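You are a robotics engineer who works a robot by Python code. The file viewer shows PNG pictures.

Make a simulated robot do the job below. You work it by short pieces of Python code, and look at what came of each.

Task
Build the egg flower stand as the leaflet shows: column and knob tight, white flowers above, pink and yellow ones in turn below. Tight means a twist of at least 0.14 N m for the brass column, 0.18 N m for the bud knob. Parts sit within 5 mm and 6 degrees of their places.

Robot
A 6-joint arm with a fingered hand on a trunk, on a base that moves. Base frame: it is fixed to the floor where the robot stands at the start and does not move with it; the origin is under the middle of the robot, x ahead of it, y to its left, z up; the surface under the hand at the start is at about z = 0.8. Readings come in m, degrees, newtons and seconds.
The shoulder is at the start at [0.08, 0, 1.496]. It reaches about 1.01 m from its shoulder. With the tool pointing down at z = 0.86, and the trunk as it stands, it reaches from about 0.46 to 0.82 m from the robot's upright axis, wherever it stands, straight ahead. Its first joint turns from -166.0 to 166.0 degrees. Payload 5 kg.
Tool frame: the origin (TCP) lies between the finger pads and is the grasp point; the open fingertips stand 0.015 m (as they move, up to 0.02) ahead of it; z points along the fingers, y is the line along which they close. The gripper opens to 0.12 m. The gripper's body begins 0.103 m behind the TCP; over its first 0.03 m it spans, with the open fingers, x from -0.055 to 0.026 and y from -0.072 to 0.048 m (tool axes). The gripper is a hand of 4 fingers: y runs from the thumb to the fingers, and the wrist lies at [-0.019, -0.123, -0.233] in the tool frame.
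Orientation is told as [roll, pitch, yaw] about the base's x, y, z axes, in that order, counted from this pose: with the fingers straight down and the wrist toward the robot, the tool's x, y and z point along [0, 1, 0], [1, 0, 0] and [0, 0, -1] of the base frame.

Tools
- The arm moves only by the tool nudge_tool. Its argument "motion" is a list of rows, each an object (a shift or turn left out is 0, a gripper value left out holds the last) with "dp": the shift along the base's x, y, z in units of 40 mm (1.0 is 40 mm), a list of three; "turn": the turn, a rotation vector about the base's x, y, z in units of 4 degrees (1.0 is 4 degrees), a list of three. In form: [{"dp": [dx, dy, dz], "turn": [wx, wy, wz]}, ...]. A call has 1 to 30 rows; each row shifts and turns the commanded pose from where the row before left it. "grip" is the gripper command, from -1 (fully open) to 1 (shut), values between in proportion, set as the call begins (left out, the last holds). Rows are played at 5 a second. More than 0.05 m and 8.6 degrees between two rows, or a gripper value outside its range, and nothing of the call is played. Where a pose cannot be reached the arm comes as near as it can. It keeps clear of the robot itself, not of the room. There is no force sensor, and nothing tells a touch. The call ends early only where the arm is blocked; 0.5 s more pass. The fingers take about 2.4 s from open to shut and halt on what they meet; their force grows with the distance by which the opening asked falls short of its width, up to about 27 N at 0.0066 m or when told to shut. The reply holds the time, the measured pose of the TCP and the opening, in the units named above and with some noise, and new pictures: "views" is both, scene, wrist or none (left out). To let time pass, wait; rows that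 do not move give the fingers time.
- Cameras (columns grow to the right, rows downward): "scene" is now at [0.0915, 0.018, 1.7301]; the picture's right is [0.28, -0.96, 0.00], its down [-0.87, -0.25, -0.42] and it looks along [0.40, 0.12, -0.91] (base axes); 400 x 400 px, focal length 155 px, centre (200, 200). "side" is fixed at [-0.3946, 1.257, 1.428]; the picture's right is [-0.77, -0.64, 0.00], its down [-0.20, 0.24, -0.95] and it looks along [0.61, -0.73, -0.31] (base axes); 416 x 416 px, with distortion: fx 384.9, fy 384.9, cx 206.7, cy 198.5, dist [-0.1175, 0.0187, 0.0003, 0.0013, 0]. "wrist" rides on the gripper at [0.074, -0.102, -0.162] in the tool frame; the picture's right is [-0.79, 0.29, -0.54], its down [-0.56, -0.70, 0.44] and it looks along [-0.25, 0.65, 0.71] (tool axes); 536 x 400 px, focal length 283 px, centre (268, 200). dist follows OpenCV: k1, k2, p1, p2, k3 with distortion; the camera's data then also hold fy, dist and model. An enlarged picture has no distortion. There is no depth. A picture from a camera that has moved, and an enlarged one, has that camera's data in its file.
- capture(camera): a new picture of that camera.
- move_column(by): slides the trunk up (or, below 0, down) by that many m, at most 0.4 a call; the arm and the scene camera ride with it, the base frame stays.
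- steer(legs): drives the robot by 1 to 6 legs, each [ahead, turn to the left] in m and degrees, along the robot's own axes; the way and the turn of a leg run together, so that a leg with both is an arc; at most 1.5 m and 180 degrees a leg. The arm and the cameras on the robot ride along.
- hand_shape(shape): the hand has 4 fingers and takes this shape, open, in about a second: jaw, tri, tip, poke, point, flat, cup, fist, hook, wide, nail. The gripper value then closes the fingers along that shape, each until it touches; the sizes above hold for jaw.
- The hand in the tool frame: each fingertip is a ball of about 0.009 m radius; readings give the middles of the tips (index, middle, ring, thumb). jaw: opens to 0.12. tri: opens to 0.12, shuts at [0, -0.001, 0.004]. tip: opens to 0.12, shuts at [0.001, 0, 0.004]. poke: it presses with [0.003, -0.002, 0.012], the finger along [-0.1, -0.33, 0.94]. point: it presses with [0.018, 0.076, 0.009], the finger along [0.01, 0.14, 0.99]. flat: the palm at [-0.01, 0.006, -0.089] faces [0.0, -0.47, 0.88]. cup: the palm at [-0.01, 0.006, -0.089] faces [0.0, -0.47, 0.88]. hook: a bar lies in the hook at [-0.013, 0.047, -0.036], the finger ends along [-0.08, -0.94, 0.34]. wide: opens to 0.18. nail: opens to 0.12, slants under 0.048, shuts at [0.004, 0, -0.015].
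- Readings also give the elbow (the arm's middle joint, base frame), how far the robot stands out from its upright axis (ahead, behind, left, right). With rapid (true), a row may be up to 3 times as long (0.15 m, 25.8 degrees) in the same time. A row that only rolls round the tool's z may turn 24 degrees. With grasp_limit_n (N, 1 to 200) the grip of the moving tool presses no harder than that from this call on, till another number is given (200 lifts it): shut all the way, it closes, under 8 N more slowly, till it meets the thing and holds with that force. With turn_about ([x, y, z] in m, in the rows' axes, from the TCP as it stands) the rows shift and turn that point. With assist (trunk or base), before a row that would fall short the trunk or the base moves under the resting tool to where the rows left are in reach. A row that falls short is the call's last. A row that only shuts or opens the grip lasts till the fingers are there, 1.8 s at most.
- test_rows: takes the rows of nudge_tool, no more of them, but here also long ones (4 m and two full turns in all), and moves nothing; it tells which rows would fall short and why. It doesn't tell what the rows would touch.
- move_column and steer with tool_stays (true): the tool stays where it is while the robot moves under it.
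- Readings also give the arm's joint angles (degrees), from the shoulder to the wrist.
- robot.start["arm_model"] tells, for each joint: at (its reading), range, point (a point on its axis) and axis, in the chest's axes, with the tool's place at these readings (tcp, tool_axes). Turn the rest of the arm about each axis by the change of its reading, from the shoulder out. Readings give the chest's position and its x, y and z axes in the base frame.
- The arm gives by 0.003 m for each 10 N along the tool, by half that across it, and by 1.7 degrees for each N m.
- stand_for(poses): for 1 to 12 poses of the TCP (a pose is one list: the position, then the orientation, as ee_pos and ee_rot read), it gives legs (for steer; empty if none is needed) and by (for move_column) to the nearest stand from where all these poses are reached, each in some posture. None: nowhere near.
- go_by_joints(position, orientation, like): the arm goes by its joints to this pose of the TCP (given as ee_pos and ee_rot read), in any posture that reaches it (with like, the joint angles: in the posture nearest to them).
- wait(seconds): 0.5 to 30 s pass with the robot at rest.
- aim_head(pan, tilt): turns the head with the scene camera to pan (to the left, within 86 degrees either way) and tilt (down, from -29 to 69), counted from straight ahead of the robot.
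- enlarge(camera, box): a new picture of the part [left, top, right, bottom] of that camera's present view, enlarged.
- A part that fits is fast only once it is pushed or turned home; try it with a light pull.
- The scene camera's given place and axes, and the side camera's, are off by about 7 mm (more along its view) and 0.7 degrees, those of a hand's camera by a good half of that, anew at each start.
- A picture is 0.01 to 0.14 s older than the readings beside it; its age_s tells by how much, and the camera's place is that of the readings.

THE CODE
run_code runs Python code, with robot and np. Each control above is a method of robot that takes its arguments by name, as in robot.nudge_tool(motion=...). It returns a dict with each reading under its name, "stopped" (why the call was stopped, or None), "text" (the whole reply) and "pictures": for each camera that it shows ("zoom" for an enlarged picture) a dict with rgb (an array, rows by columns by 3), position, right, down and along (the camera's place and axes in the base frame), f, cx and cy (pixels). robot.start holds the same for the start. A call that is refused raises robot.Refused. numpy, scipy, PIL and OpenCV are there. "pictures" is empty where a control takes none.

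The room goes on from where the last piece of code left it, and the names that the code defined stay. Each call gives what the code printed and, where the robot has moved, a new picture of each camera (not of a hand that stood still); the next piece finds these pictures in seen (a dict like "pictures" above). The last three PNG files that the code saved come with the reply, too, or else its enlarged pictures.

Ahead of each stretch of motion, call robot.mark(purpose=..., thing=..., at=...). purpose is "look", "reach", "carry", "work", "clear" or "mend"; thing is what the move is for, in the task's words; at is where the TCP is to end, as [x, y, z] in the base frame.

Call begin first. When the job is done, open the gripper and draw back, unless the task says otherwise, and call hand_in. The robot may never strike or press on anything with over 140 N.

Request:
begin()

```text
The code runs in /workdir/runs/start0.
t: 0.0
ee_pos: [0.3614, 0.6178, 1.1925]
ee_rot: [0.0, 0.0, 0.1]
gripper_width: 0.1198
shape: jaw
fingertips: [[0.0083, 0.068, 0.0043], [-0.0143, 0.0693, 0.004], [-0.0357, 0.0685, 0.0002], [0.0004, -0.0684, 0.002]]
joint angles: [-75.1, 47.4, 0.0, 80.5, -38.7, -111.6, 55.2]
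elbow: [0.1655, 0.3173, 1.2506]
trunk travel left (down, up): [-0.775, 0.065]
robot x, y, heading: [-0.0029, 0.0007, -0.1]
stands out: [0.454, 0.296, 0.708, 0.338]
chest position: [0.0, 0.0003, 1.4962]
chest axes: [[1.0, 0.0, -0.0001], [0.0, 1.0, -0.0002], [0.0001, 0.0002, 1.0]]
head pan, tilt: [16.0, 65.2]
at 0 s; pictures: scene, wrist, side
```

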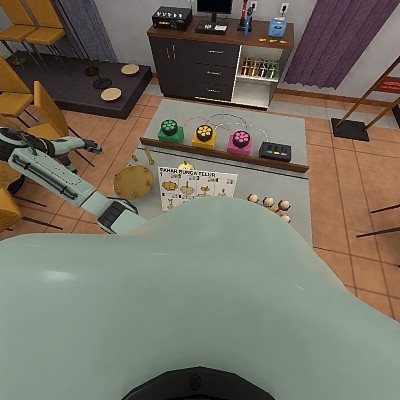

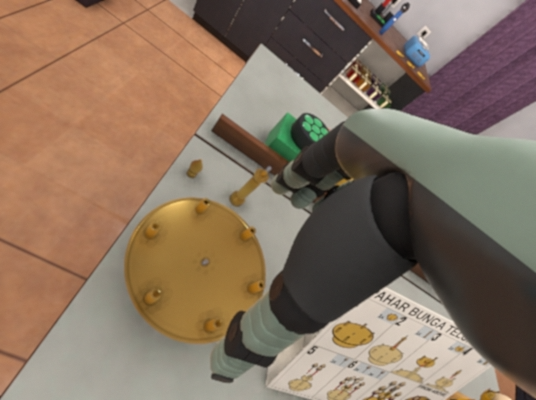

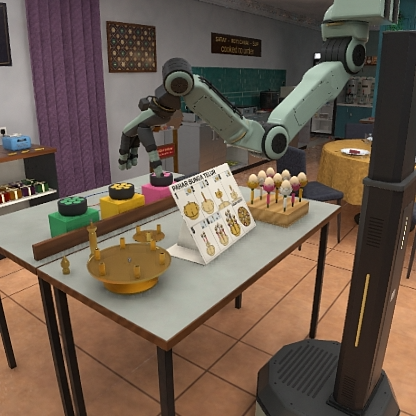

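```python
from PIL import Image
import cv2, json
print(robot.start.keys())
print(robot.start['arm_model'])
for k,v in robot.start['pictures'].items():
    print(k,{a:b for a,b in v.items() if a!='rgb'})
def save(p,name,scale=1):
    im=Image.fromarray(np.asarray(p['rgb']).astype(np.uint8))
    if scale!=1: im=im.resize((int(im.width*scale),int(im.height*scale)),Image.LANCZOS)
    im.save(name)
def zoom(cam,box,name=None,scale=1):
    r=robot.enlarge(camera=cam,box=box)
    p=r['pictures']['zoom']
    if name: save(p,name,scale)
    return p
z1=zoom('scene',[155,155,245,225],'z1.png')
z2=zoom('side',[160,155,265,270],'z2.png')
z3=zoom('scene',[100,130,210,220],'z3.png')
print(z1['rgb'].shape,{a:b for a,b in z1.items() if a!='rgb'})
```

```text
dict_keys(['stopped', 'text', 't', 'ee_pos', 'ee_rot', 'gripper_width', 'shape', 'fingertips', 'joint angles', 'elbow', 'trunk travel left (down, up)', 'robot x, y, heading', 'stands out', 'chest position', 'chest axes', 'head pan, tilt', 'pictures', 'arm_model'])
{'at': [-75.12, 47.36, 0.0, 80.45, -38.71, -111.56, 55.18], 'range': [[-164.0, 164.0], [-66.0, 124.0], [0.0, 0.0], [2.0, 147.0], [-164.0, 164.0], [-115.0, 115.0], [-172.0, 172.0]], 'point': [[0.0799, -0.0004, 0.1051], [0.0799, -0.0003, 0.0001], [0.103, 0.0865, -0.0826], [0.1635, 0.3145, -0.2472], [0.1917, 0.4205, -0.2111], [0.2386, 0.5969, -0.0693], [0.2807, 0.5969, -0.1252]], 'axis': [[0.0001, 0.0002, -1.0], [0.9665, -0.2568, 0.0], [0.0, 0.0, 0.0], [0.9665, -0.2568, 0.0], [0.2028, 0.7634, 0.6132], [0.6557, -0.571, 0.494], [0.6018, 0.0002, -0.7986]], 'slides': [False, False, False, False, False, False, False], 'tcp': [0.3615, 0.6164, -0.3023], 'tool_axes': [[-0.0001, 1.0, 0.0002], [1.0, 0.0001, 0.0], [0.0, 0.0002, -1.0]]}
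scene {'position': array([0.0915, 0.018 , 1.7301]), 'right': array([ 2.756e-01, -9.613e-01,  2.000e-04]), 'down': array([-0.8727, -0.2502, -0.4192]), 'along': array([ 0.4031,  0.1154, -0.9079]), 'f': 155.1, 'cx': 200.0, 'cy': 200.0, 'age_s': 0.115}
wrist {'position': array([0.2586, 0.6908, 1.3542]), 'right': array([ 0.2866, -0.7905,  0.5414]), 'down': array([-0.7004, -0.5583, -0.4445]), 'along': array([ 0.6537, -0.2518, -0.7137]), 'f': 283.2, 'cx': 268.0, 'cy': 200.0, 'age_s': 0.124}
side {'position': array([-0.3946,  1.257 ,  1.428 ]), 'right': array([-0.7687, -0.6396,  0.    ]), 'down': array([-0.1989,  0.239 , -0.9504]), 'along': array([ 0.6079, -0.7306, -0.3109]), 'f': 384.9, 'cx': 206.7, 'cy': 198.5, 'fy': 384.9, 'dist': array([-0.1175,  0.0187,  0.0003,  0.0013,  0.    ]), 'model': 'radial', 'age_s': 0.12}
(400, 400, 3) {'position': array([0.0915, 0.018 , 1.7301]), 'right': array([ 2.756e-01, -9.613e-01,  2.000e-04]), 'down': array([-0.8727, -0.2502, -0.4192]), 'along': array([ 0.4031,  0.1154, -0.9079]), 'f': 689.4, 'cx': 200.0, 'cy': 244.4, 'age_s': 0.115}
at 0 s; pictures: z1.png, z2.png, z3.png
```

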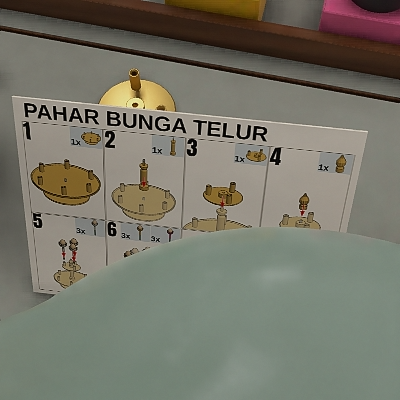

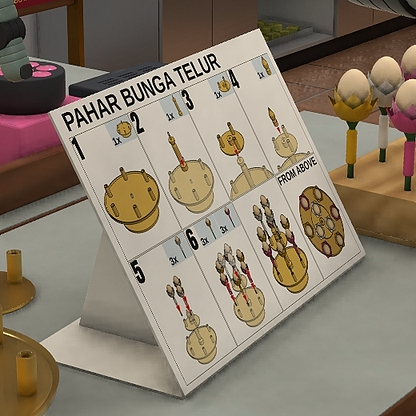

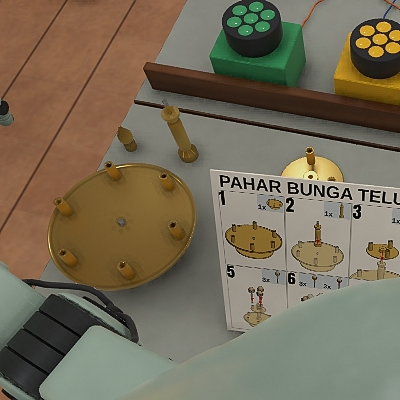

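```python
a=zoom('side',[170,170,240,240],'z1.png',2)
b=zoom('side',[195,195,265,265],'z2.png',2)
c=zoom('wrist',[270,280,500,400],'z3.png',2)
```

```text
at 0 s; pictures: z1.png, z2.png, z3.png
```

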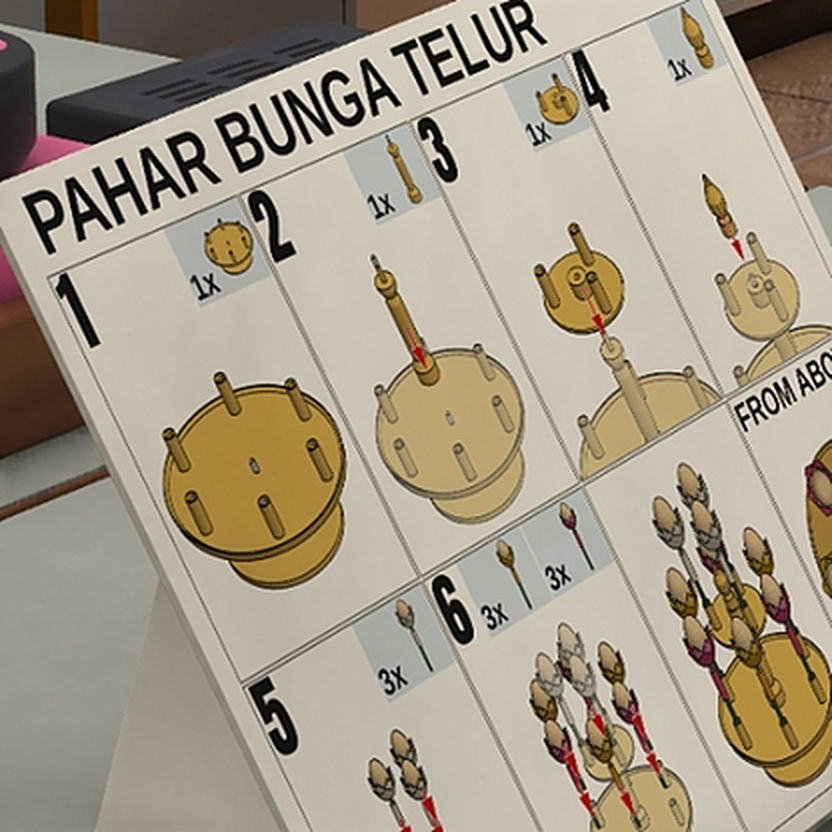

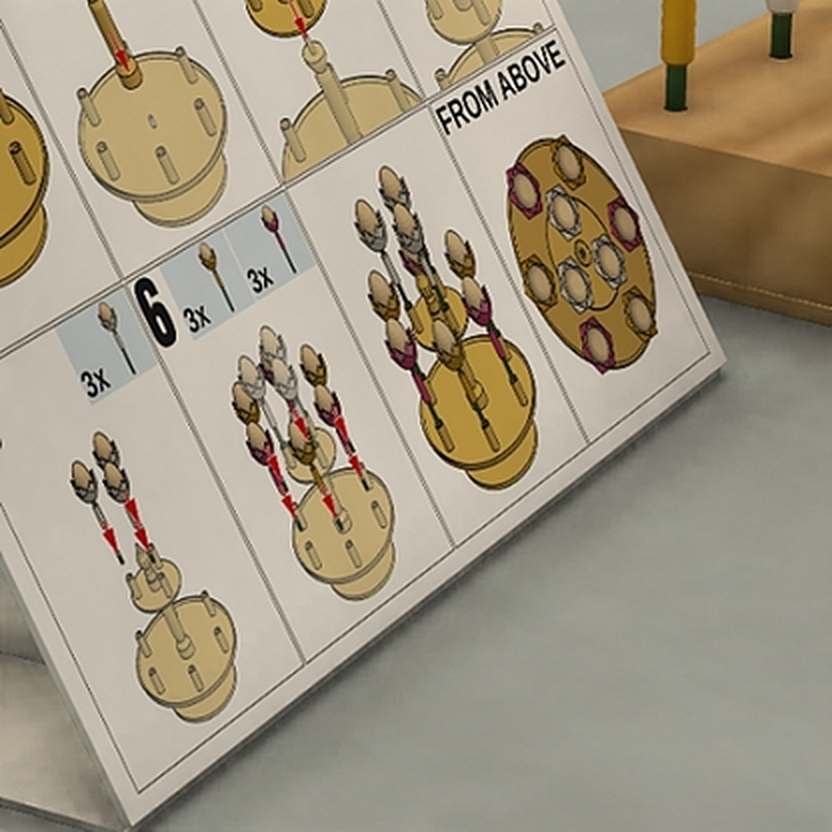

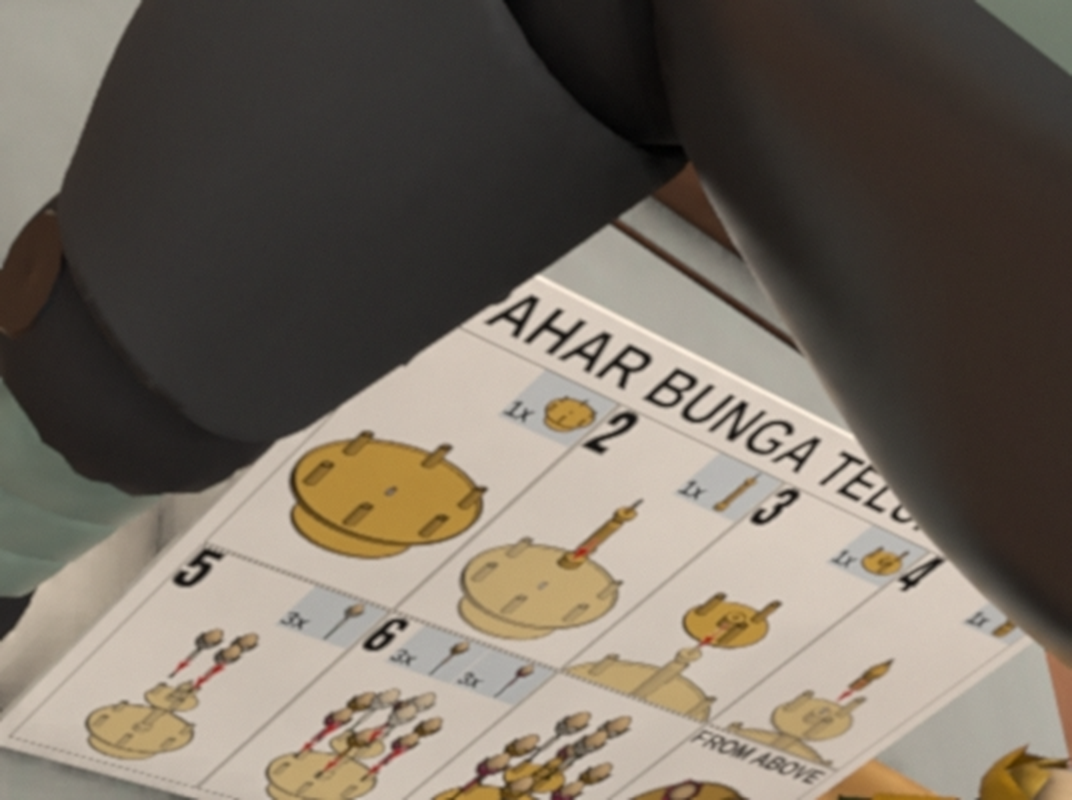

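```python
a=zoom('side',[50,205,180,305],'z1.png',2)
b=zoom('side',[240,160,320,235],'z2.png',2)
c=zoom('wrist',[110,140,310,350],'z3.png',2)
```

```text
at 0 s; pictures: z1.png, z2.png, z3.png
```

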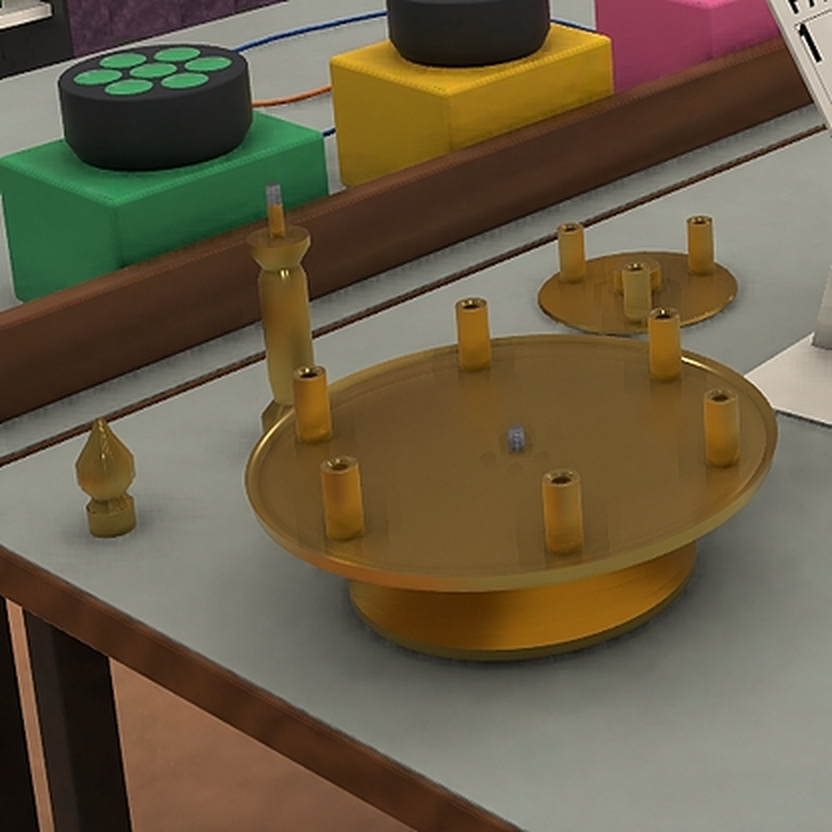

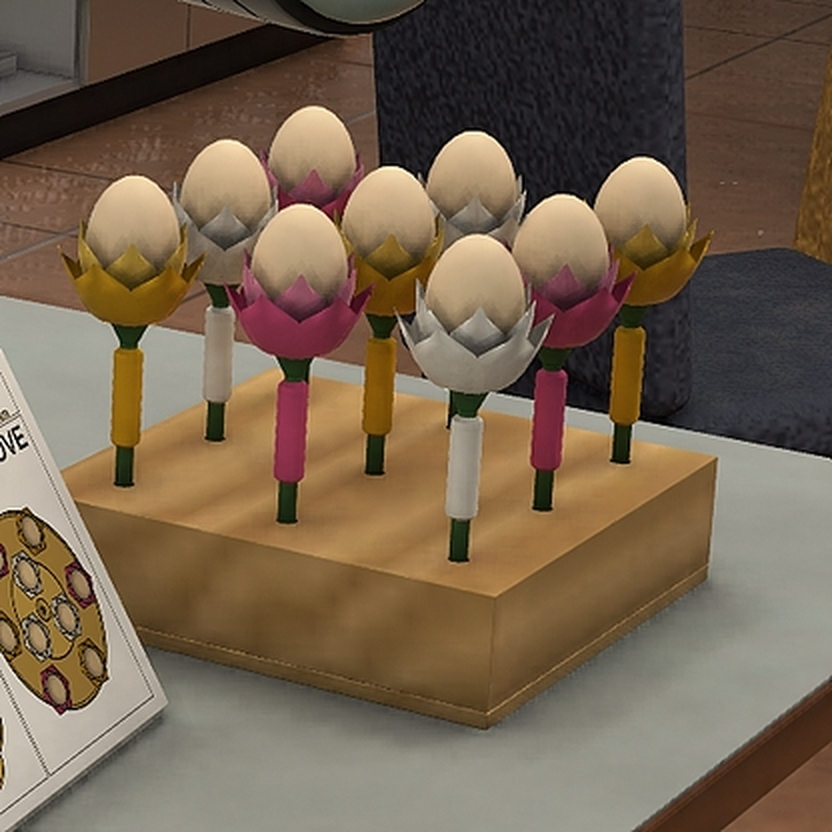

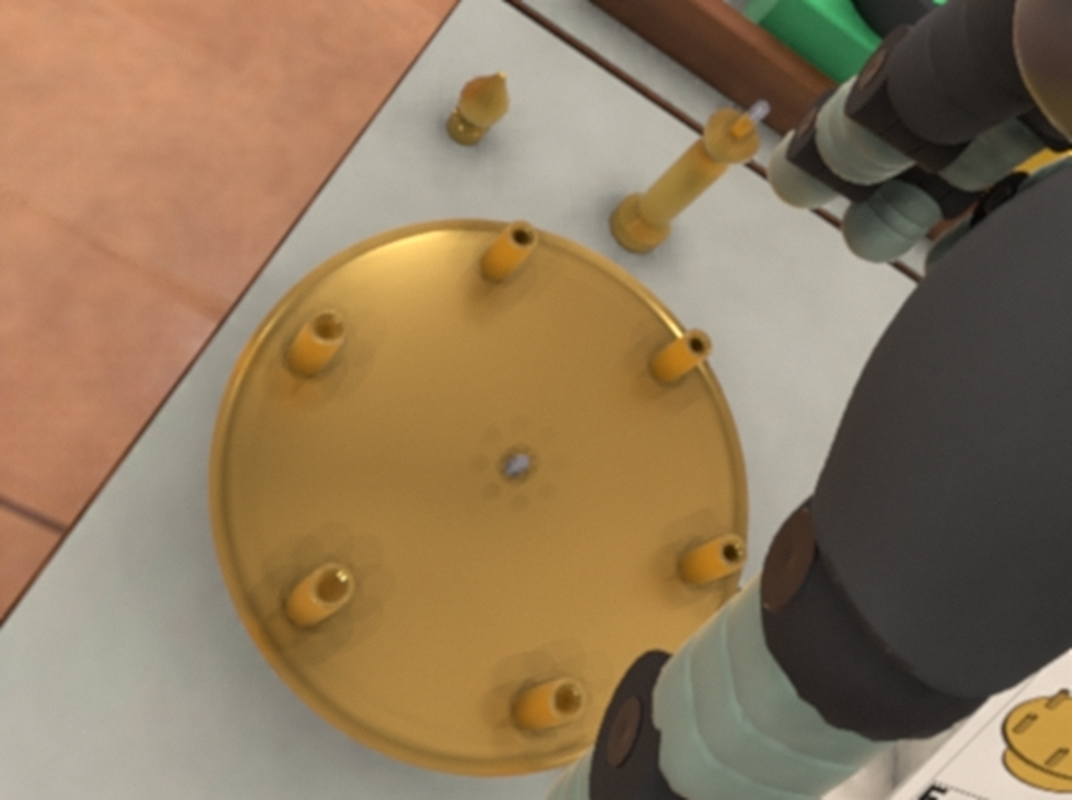

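```python
from scipy.spatial.transform import Rotation as Rot
from scipy.optimize import least_squares
import pickle, os
def ray(p,u,v):
    d=np.array(p['along'])+np.array(p['right'])*(u-p['cx'])/p['f']+np.array(p['down'])*(v-p['cy'])/p['f']
    return np.array(p['position']),d/np.linalg.norm(d)
def onz(p,u,v,z):
    o,d=ray(p,u,v); return o+d*(z-o[2])/d[2]
def proj(p,X):
    X=np.asarray(X,float)-p['position']
    z=X@p['along']
    return np.stack([p['cx']+p['f']*(X@p['right'])/z,p['cy']+p['f']*(X@p['down'])/z],-1)
def tri(*rs):
    A=np.zeros((3,3));b=np.zeros(3)
    for o,d in rs:
        M=np.eye(3)-np.outer(d,d);A+=M;b+=M@o
    X=np.linalg.solve(A,b)
    return X,[round(float(np.linalg.norm(np.cross(X-o,d))),4) for o,d in rs]
np.set_printoptions(precision=4,suppress=True,linewidth=150)
P={}
P['s_col']=zoom('side',[58,222,128,292],'z1.png',2)
P['s_top']=zoom('side',[115,215,175,275],'z2.png',2)
P['c_tray']=zoom('scene',[108,145,168,205],'z3.png',2)
```

```text
at 0 s; pictures: z1.png, z2.png, z3.png
```

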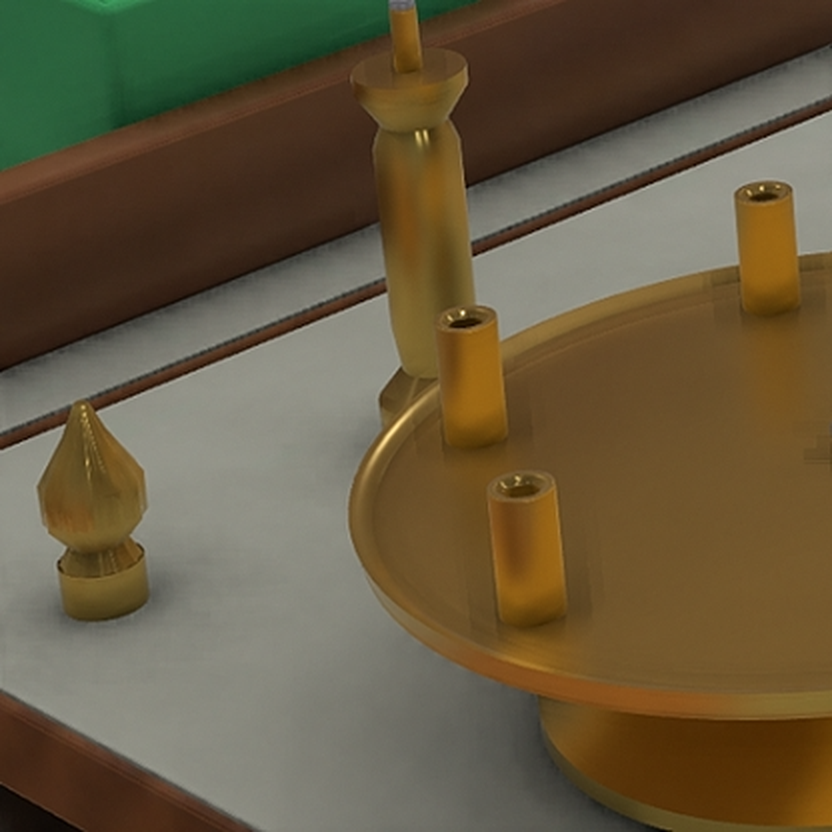

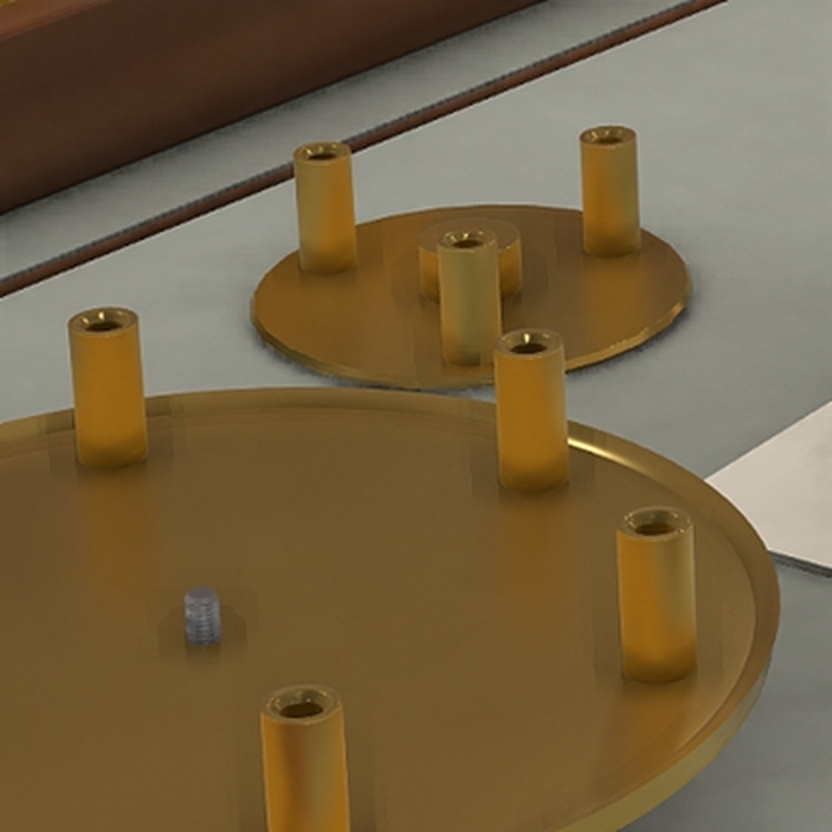

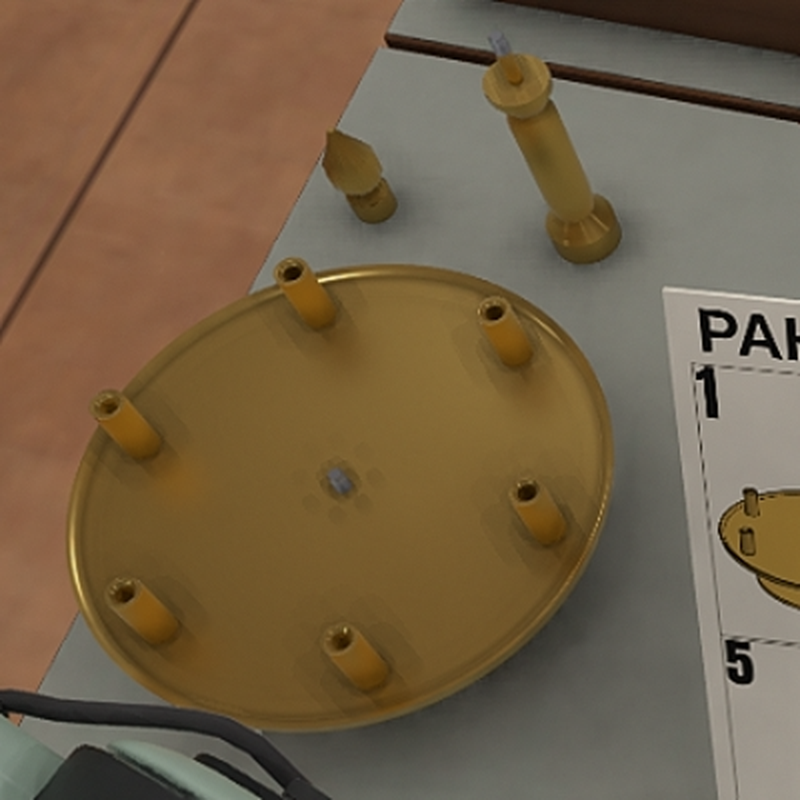

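```python
P['s_all']=zoom('side',[50,205,180,305])
P['w_all']=zoom('wrist',[110,140,310,350])
def r2(p,u,v,s=2): return ray(p,(u+0.5)/s-0.5+0.5*0,(v+0.5)/s-0.5)
obs={
'A':[(290,269),(521,236),(310,373)],
'B':[(494,310),(697,343),(471,304)],
'C':[(526,492),(733,550),(664,315)],
'D':[(340,639),(567,694),(720,397)],
'E':[(123,591),(337,581),(561,477)],
'F':[(106,404),(329,325),(340,464)],
'stud':[(335,476),(521,460),(516,429)],
'knob':[(333,131),(502,75),(100,419)],
'col':[(497,41),(762,106),(273,188)]}
def r2(p,u,v,s=2): return ray(p,u/s,v/s)
for k,o in obs.items():
    rs=[r2(P['c_tray'],*o[0]),r2(P['w_all'],*o[1]),r2(P['s_all'],*o[2])]
    print(k,tri(*rs),tri(rs[0],rs[2]),tri(rs[1],rs[2]),tri(rs[0],rs[1]))
```

```text
A (array([0.5762, 0.6406, 0.8996]), [0.0025, 0.0054, 0.0036]) (array([0.5752, 0.637 , 0.9003]), [0.0001, 0.0001]) (array([0.5702, 0.6441, 0.9057]), [0.0035, 0.0035]) (array([0.5823, 0.6448, 0.8906]), [0.0014, 0.0014])
B (array([0.5819, 0.533 , 0.8989]), [0.0019, 0.0042, 0.0031]) (array([0.5806, 0.5303, 0.9001]), [0.0004, 0.0004]) (array([0.5767, 0.5371, 0.9043]), [0.0029, 0.0029]) (array([0.586 , 0.5351, 0.8927]), [0.0012, 0.0012])
C (array([0.4908, 0.4748, 0.8985]), [0.0014, 0.0033, 0.0026]) (array([0.4897, 0.4728, 0.8999]), [0.0004, 0.0004]) (array([0.488 , 0.478 , 0.9023]), [0.0024, 0.0024]) (array([0.4931, 0.476 , 0.8938]), [0.0008, 0.0008])
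D (array([0.3958, 0.5251, 0.8979]), [0.0021, 0.0044, 0.0034]) (array([0.3955, 0.522 , 0.8996]), [0.0005, 0.0005]) (array([0.3924, 0.5293, 0.9033]), [0.0029, 0.0029]) (array([0.3982, 0.527 , 0.8905]), [0.0001, 0.0001])
E (array([0.3911, 0.6319, 0.8992]), [0.003, 0.0052, 0.0036]) (array([0.3906, 0.6281, 0.9003]), [0.0008, 0.0008]) (array([0.3879, 0.6353, 0.9047]), [0.0033, 0.0033]) (array([0.3945, 0.6359, 0.8889]), [0.0004, 0.0004])
F (array([0.4808, 0.6903, 0.8997]), [0.0038, 0.0063, 0.0038]) (array([0.48  , 0.686 , 0.9001]), [0.001, 0.001]) (array([0.4763, 0.6936, 0.9062]), [0.0039, 0.0039]) (array([0.4871, 0.6965, 0.8868]), [0.0017, 0.0017])
stud (array([0.4859, 0.5827, 0.8736]), [0.0028, 0.0052, 0.0036]) (array([0.4849, 0.5792, 0.875 ]), [0.0009, 0.0009]) (array([0.4815, 0.5869, 0.88  ]), [0.0034, 0.0034]) (array([0.4902, 0.5859, 0.8642]), [0.0011, 0.0011])
knob (array([0.6926, 0.694 , 0.8569]), [0.0043, 0.0068, 0.0035]) (array([0.691 , 0.6901, 0.8567]), [0.0013, 0.0013]) (array([0.6858, 0.6974, 0.8642]), [0.0041, 0.0041]) (array([0.7012, 0.6995, 0.8462]), [0.0037, 0.0037])
col (array([0.7042, 0.5696, 0.9483]), [0.0034, 0.0055, 0.0027]) (array([0.7018, 0.5673, 0.9481]), [0.0009, 0.0009]) (array([0.7013, 0.5721, 0.9521]), [0.0038, 0.0038]) (array([0.7083, 0.5717, 0.9446]), [0.0039, 0.0039])
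at 0 s; pictures: 014_zoom.png, 015_zoom.png
```

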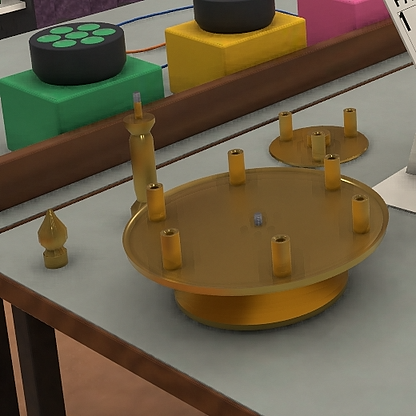

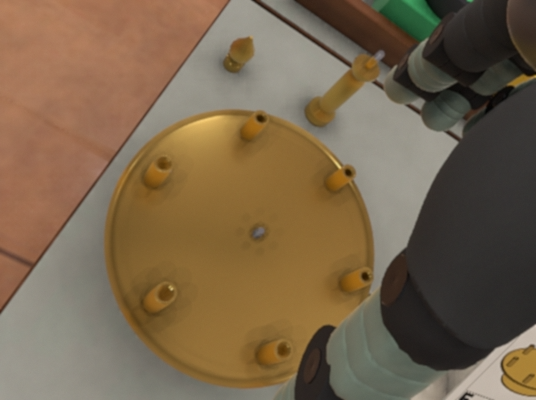

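```python
P['s_fl']=zoom('side',[240,160,320,235])
P['c_fl']=zoom('scene',[238,180,304,246],'z1.png',2)
P['c_top']=zoom('scene',[155,140,221,206],'z2.png',2)
P['s_full']=zoom('side',[0,0,416,416],'z3.png',2)
pickle.dump(P,open('P.pkl','wb'))
```

```text
at 0 s; pictures: z1.png, z2.png, z3.png
```

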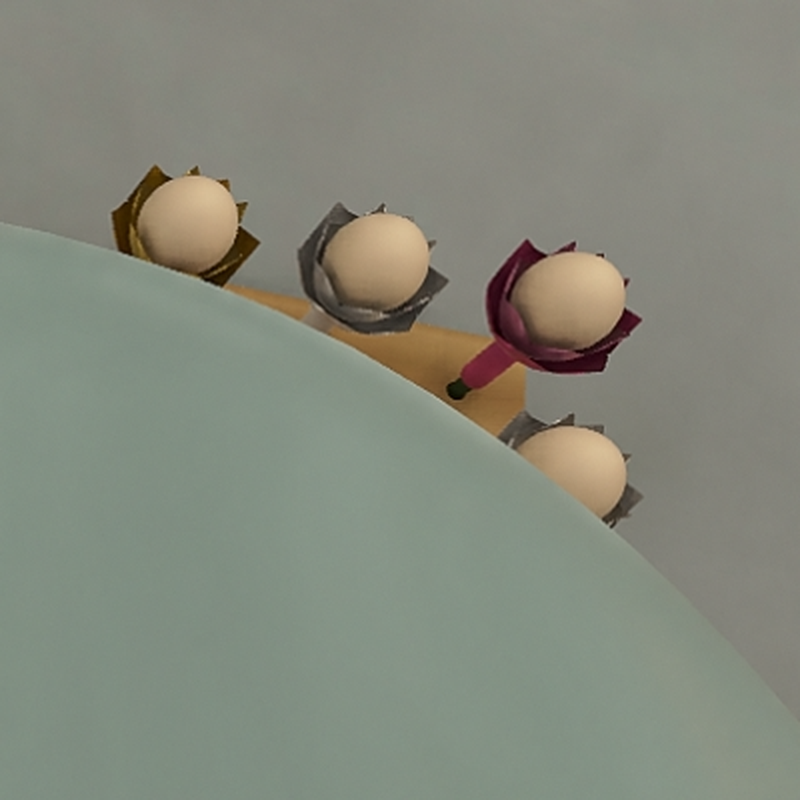

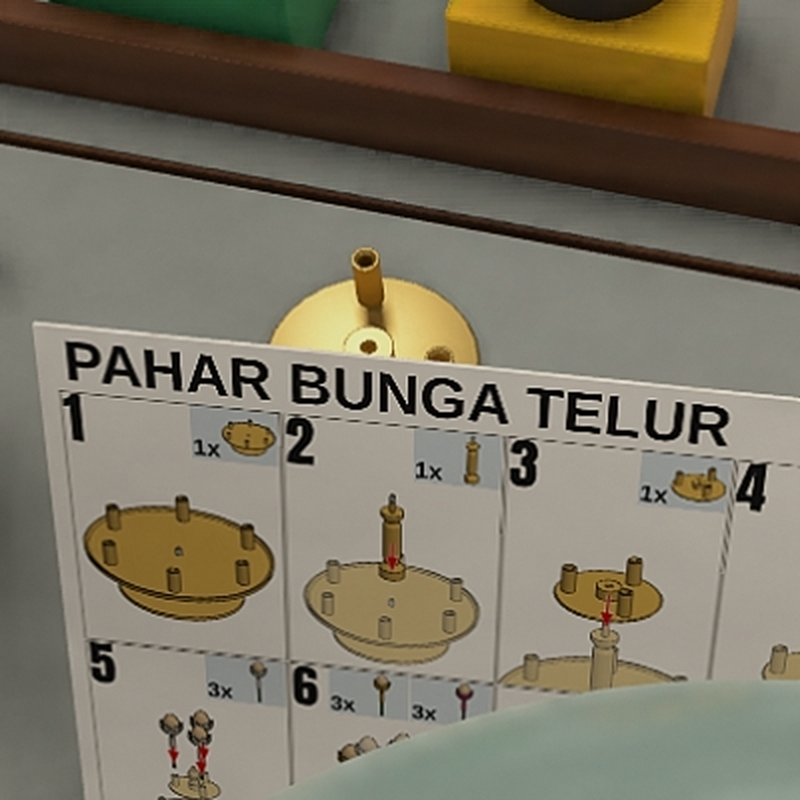

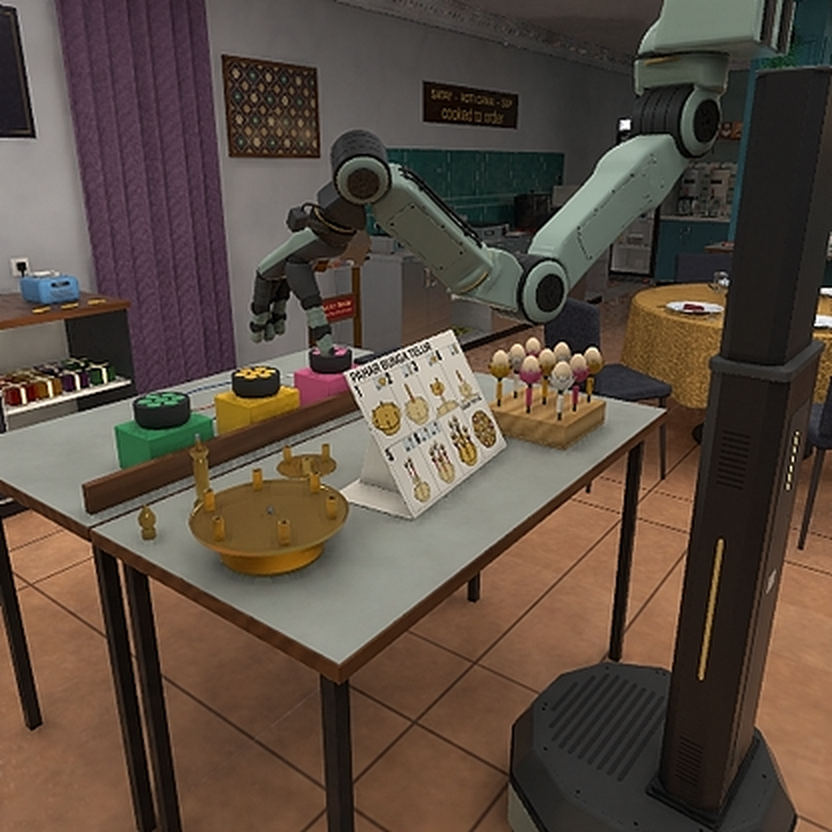

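```python
S=P['s_full'];SF=P['s_fl'];CF=P['c_fl'];CT=P['c_top'];ST=P['s_top'];SA=P['s_all'];CA=P['c_tray']
def z2(p,u,v,z,s=2): return onz(p,u/s,v/s,z)
print('table corners',[z2(S,*q,0.8) for q in [(339,665),(667,410),(91,528)]])
print('leaflet top left',tri(r2(S,344,374),r2(CT,34,322)))
print('leaflet bottom',z2(S,416,516,0.8),z2(S,508,441,0.8),'foot',z2(S,338,492,0.8))
print('leaflet top right',tri(r2(S,452,329),ray(z1,368,131)))
# small tray
print('far socket',tri(r2(ST,322,152),r2(CT,365,260)))
print('right socket',tri(r2(ST,608,135),r2(CT,439,355)))
print('hub',tri(r2(ST,470,236),r2(CT,369,347)))
# eggs
for n,a,b in [('Y',(134,225),(189,226)),('W',(227,187),(375,262)),('P',(312,153),(569,301)),('W2',(472,179),(571,472))]:
    print(n,tri(r2(SF,*a),r2(CF,*b)))
print('hole P',z2(CF,457,391,0.85))
for n,q in dict(Yfl=(124,485),Wfm=(215,438),Pml=(287,520),Ymm=(375,472),Wmr=(452,427),Wnl=(459,560),Pnm=(542,508),Ynr=(621,461)).items():
    print(n,z2(SF,*q,0.85))
print('block',z2(SF,494,597,.85),z2(SF,490,727,.8),z2(SF,717,457,.85),z2(SF,708,578,.8))
print('knob base',z2(SA,112,527,0.8),'col base',z2(CA,586,236,0.8),'knob base c',z2(CA,375,205,0.8))
```

```text
table corners [array([0.1811, 0.7204, 0.8   ]), array([ 0.2366, -0.5545,  0.8   ]), array([0.7906, 0.7468, 0.8   ])]
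leaflet top left (array([0.5139, 0.3708, 1.0581]), [0.0017, 0.0017])
leaflet bottom [0.3685 0.3358 0.8   ] [ 0.4416 -0.0943  0.8   ] foot [0.5538 0.3572 0.8   ]
leaflet top right (array([ 0.5782, -0.0448,  1.0613]), [0.0024, 0.0024])
far socket (array([0.753 , 0.3187, 0.8339]), [0.0003, 0.0003])
right socket (array([0.698 , 0.2552, 0.8347]), [0.0016, 0.0016])
hub (array([0.707 , 0.3027, 0.8142]), [0.0006, 0.0006])
Y (array([ 0.5145, -0.1614,  0.9741]), [0.0, 0.0])
W (array([ 0.5184, -0.2427,  0.9746]), [0.0008, 0.0008])
P (array([ 0.5238, -0.3264,  0.9734]), [0.0006, 0.0006])
W2 (array([ 0.4434, -0.3318,  0.9732]), [0.0015, 0.0015])
hole P [ 0.5298 -0.3314  0.85  ]
Yfl [ 0.5201 -0.1704  0.85  ]
Wfm [ 0.5249 -0.2543  0.85  ]
Pml [ 0.4389 -0.1764  0.85  ]
Ymm [ 0.4424 -0.2587  0.85  ]
Wmr [ 0.4479 -0.3398  0.85  ]
Wnl [ 0.3556 -0.179   0.85  ]
Pnm [ 0.3604 -0.2625  0.85  ]
Ynr [ 0.3636 -0.3447  0.85  ]
block [ 0.3224 -0.1483  0.85  ] [ 0.3113 -0.1312  0.8   ] [ 0.3323 -0.3783  0.85  ] [ 0.321  -0.3548  0.8   ]
knob base [0.6815 0.6971 0.8   ] col base [0.6995 0.5635 0.8   ] knob base c [0.6868 0.686  0.8   ]
at 0 s; pictures: none, as the robot has not moved
```

```python
AM=robot.start['arm_model']
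JI=[0,1,3,4,5,6]
q0=np.array(AM['at'])[JI]; AX=np.array(AM['axis'])[JI]; AX/=np.linalg.norm(AX,axis=1)[:,None]; PT=np.array(AM['point'])[JI]
RNG=np.array(AM['range'])[JI]
TCP0=np.array(AM['tcp']); R0=np.array(AM['tool_axes']).T
Rdown=np.array([[0,1,0],[1,0,0],[0,0,-1.]]).T
def rotm(a,t):
    K=np.array([[0,-a[2],a[1]],[a[2],0,-a[0]],[-a[1],a[0],0]]);return np.eye(3)+np.sin(t)*K+(1-np.cos(t))*K@K
def fkc(q):
    R=np.eye(3);t=np.zeros(3);pts=[];axs=[]
    for i in range(6):
        pts.append(R@PT[i]+t);axs.append(R@AX[i])
        Ri=rotm(AX[i],np.radians(q[i]-q0[i]))
        t=t+R@(PT[i]-Ri@PT[i]);R=R@Ri
    return R@TCP0+t,R@R0,np.array(pts),np.array(axs)
def Rz(d): return rotm(np.array([0,0,1.]),np.radians(d))
def Rx(d): return rotm(np.array([1.,0,0]),np.radians(d))
def Ry(d): return rotm(np.array([0,1.,0]),np.radians(d))
def rpy2R(r): return Rot.from_euler('xyz',r,degrees=True).as_matrix()@Rdown
def R2rpy(R): return Rot.from_matrix(R@Rdown.T).as_euler('xyz',degrees=True)
def fk(q,st):
    p,R,pts,axs=fkc(q);B=Rz(st[2]);o=np.array([st[0],st[1],st[3]])
    return B@p+o,B@R,pts@B.T+o,axs@B.T
def ik(p,R,st,q,it=40):
    q=np.array(q,float)
    for k in range(it):
        pp,RR,pts,axs=fk(q,st)
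        e=np.r_[p-pp,0.3*Rot.from_matrix(R@RR.T).as_rotvec()]
        if np.linalg.norm(e)<1e-4: return q,True
        J=np.vstack([np.cross(axs,pp-pts).T,0.3*axs.T])
        dq=np.degrees(J.T@np.linalg.solve(J@J.T+1e-5*np.eye(6),e))
        m=np.abs(dq).max()
        if m>20:dq*=20/m
        q=np.clip(q+dq,RNG[:,0],RNG[:,1])
    return q,False
print(fkc(np.zeros(6)))
st0=(0,0,0,1.4962)
print(fk(q0,st0)[:2])
print(robot.test_rows(motion=[{'dp':[0,0,0],'turn':[0,0,10]}])['text'])
```

```text
(array([ 0.0379,  0.0193, -1.007 ]), array([[ 0.0001,  0.7987, -0.6018],
       [ 1.    ,  0.0001,  0.0003],
       [ 0.0003, -0.6018, -0.7987]]), array([[ 0.0799, -0.0004,  0.1051],
       [ 0.08  , -0.0003,  0.0001],
       [ 0.1186, -0.0002, -0.407 ],
       [ 0.0799, -0.0002, -0.5158],
       [ 0.08  , -0.0002, -0.7469],
       [ 0.08  , -0.0002, -0.8169]]), array([[ 0.0001,  0.0002, -1.    ],
       [ 0.    , -1.    , -0.0002],
       [ 0.    , -1.    , -0.0002],
       [ 0.0001,  0.0003, -1.    ],
       [-0.    , -1.    , -0.0003],
       [ 0.    ,  0.0003, -1.    ]]))
(array([0.3615, 0.6164, 1.1939]), array([[-0.0001,  1.    ,  0.    ],
       [ 1.    ,  0.0001,  0.0002],
       [ 0.0002,  0.    , -1.    ]]))
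every row is in reach
fingertips at the last pose, as now bent (base frame): [[0.409, 0.666, 1.189], [0.423, 0.65, 1.188], [0.438, 0.633, 1.193], [0.309, 0.572, 1.191]]
at 0 s; pictures: scene, wrist, side
```

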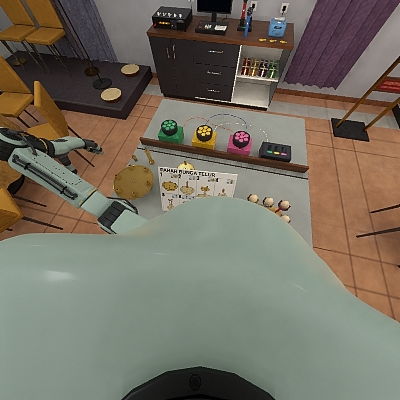

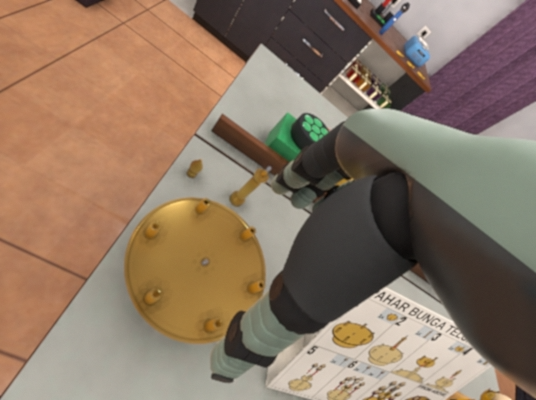

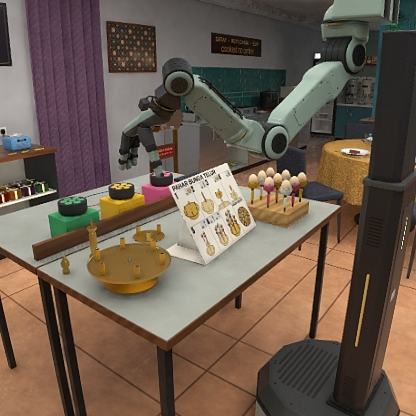

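```python
pz,Rzero,ptz,_=fkc(np.zeros(6))
WT=Rzero.T@(ptz[4]-pz)   # wrist in tool frame
L1=np.hypot(0.0386,0.407);a1=np.degrees(np.arctan2(0.0386,0.407));L2=np.hypot(0.0386,0.3399);a2=-np.degrees(np.arctan2(0.0386,0.3399))
def ika(p,R,st):
    B=Rz(st[2]);o=np.array([st[0],st[1],st[3]])
    Rc=B.T@R; w=B.T@(p+R@WT-o)-np.array([0.08,0,0])
    r=np.hypot(w[0],w[1]);D=np.hypot(r,w[2])
    c=(D*D-L1*L1-L2*L2)/(2*L1*L2)
    if abs(c)>1: return []
    b=np.arccos(c)
    th=np.arctan2(r,-w[2])-np.arctan2(L2*np.sin(b),L1+L2*np.cos(b))
    q1=-np.degrees(np.arctan2(w[1],w[0]));q2=np.degrees(th)-a1;q3=np.degrees(b)+a1-a2
    R3=Rz(-q1)@Ry(-(q2+q3)); M=R3.T@Rc@Rzero.T
    # M=Rz(-q4)Ry(-q5)Rz(-q6)
    e=Rot.from_matrix(M).as_euler('ZYZ',degrees=True)
    out=[]
    for s in (0,1):
        a=np.array([-e[0],-e[1],-e[2]]) if s==0 else np.array([-e[0]+180,e[1],-e[2]+180])
        a=(a+180)%360-180
        out.append(np.r_[q1,q2,q3,a])
    return out
def marg(q): return np.min(np.minimum(q-RNG[:,0],RNG[:,1]-q))
print(WT,ika(np.array([0.3615,0.6164,1.1939]),Rdown,st0),q0)
for h in (0.40,0.45,0.5,0.55,0.6):
  for d in (0.35,0.4,0.45,0.5,0.55,0.6,0.65,0.7):
    s=''
    for yaw in range(-180,181,10):
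        sol=ika(np.array([0.08+d,0,1.0]),Rz(yaw)@Rdown,(0,0,0,1.0+h))
        ok=[q for q in sol if q[4]<0 and marg(q)>1 and q[2]>18]
        s+='#' if ok else '.'
    print(h,d,s)
```

```text
[-0.0195 -0.1229 -0.233 ] [array([ -75.1208,   47.3573,   80.4812,  -38.728 , -111.6005,   55.1601]), array([ -75.1208,   47.3573,   80.4812,  141.272 ,  111.6005, -124.8399])] [ -75.12   47.36   80.45  -38.71 -111.56   55.18]
0.4 0.35 ....................##...............
0.4 0.4 ..............#########..............
0.4 0.45 ..............##########.............
0.4 0.5 .............############............
0.4 0.55 ............##############...........
0.4 0.6 ...........################..........
0.4 0.65 ..........####################.......
0.4 0.7 ........####################.........
0.45 0.35 .............###########.............
0.45 0.4 .............############............
0.45 0.45 ............#############............
0.45 0.5 ...........###############...........
0.45 0.55 ...........################..........
0.45 0.6 ..........###################........
0.45 0.65 ......#######################........
0.45 0.7 ........###################..........
0.5 0.35 ............#############............
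0.5 0.4 ...........###############...........
0.5 0.45 ...........################..........
0.5 0.5 ..........#################..........
0.5 0.55 .........###################.........
0.5 0.6 ........########################.....
0.5 0.65 .......######################........
0.5 0.7 .........#################...........
0.55 0.35 ..........#################..........
0.55 0.4 ..........#################..........
0.55 0.45 ..........##################.........
0.55 0.5 .........####################........
0.55 0.55 ........#######################......
0.55 0.6 .....#########################.......
0.55 0.65 ........###################..........
0.55 0.7 ..........###############............
0.6 0.35 .........###################.........
0.6 0.4 .........####################........
0.6 0.45 ........#####################........
0.6 0.5 .......########################......
0.6 0.55 ...#############################.....
0.6 0.6 .......######################........
0.6 0.65 .........#################...........
0.6 0.7 ...........#############.............
at 0 s; pictures: none, as the robot has not moved
```

```python
P['s_f1']=zoom('side',[268,178,306,216],'z1.png',2)
P['s_c1']=zoom('side',[58,218,118,278],'z2.png',2)
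P['s_h']=zoom('side',[110,60,230,180],'z3.png',2)
print(P['s_f1']['f'],P['s_c1']['f'])
```

```text
4151.1 2537.4
at 0 s; pictures: z1.png, z2.png, z3.png
```

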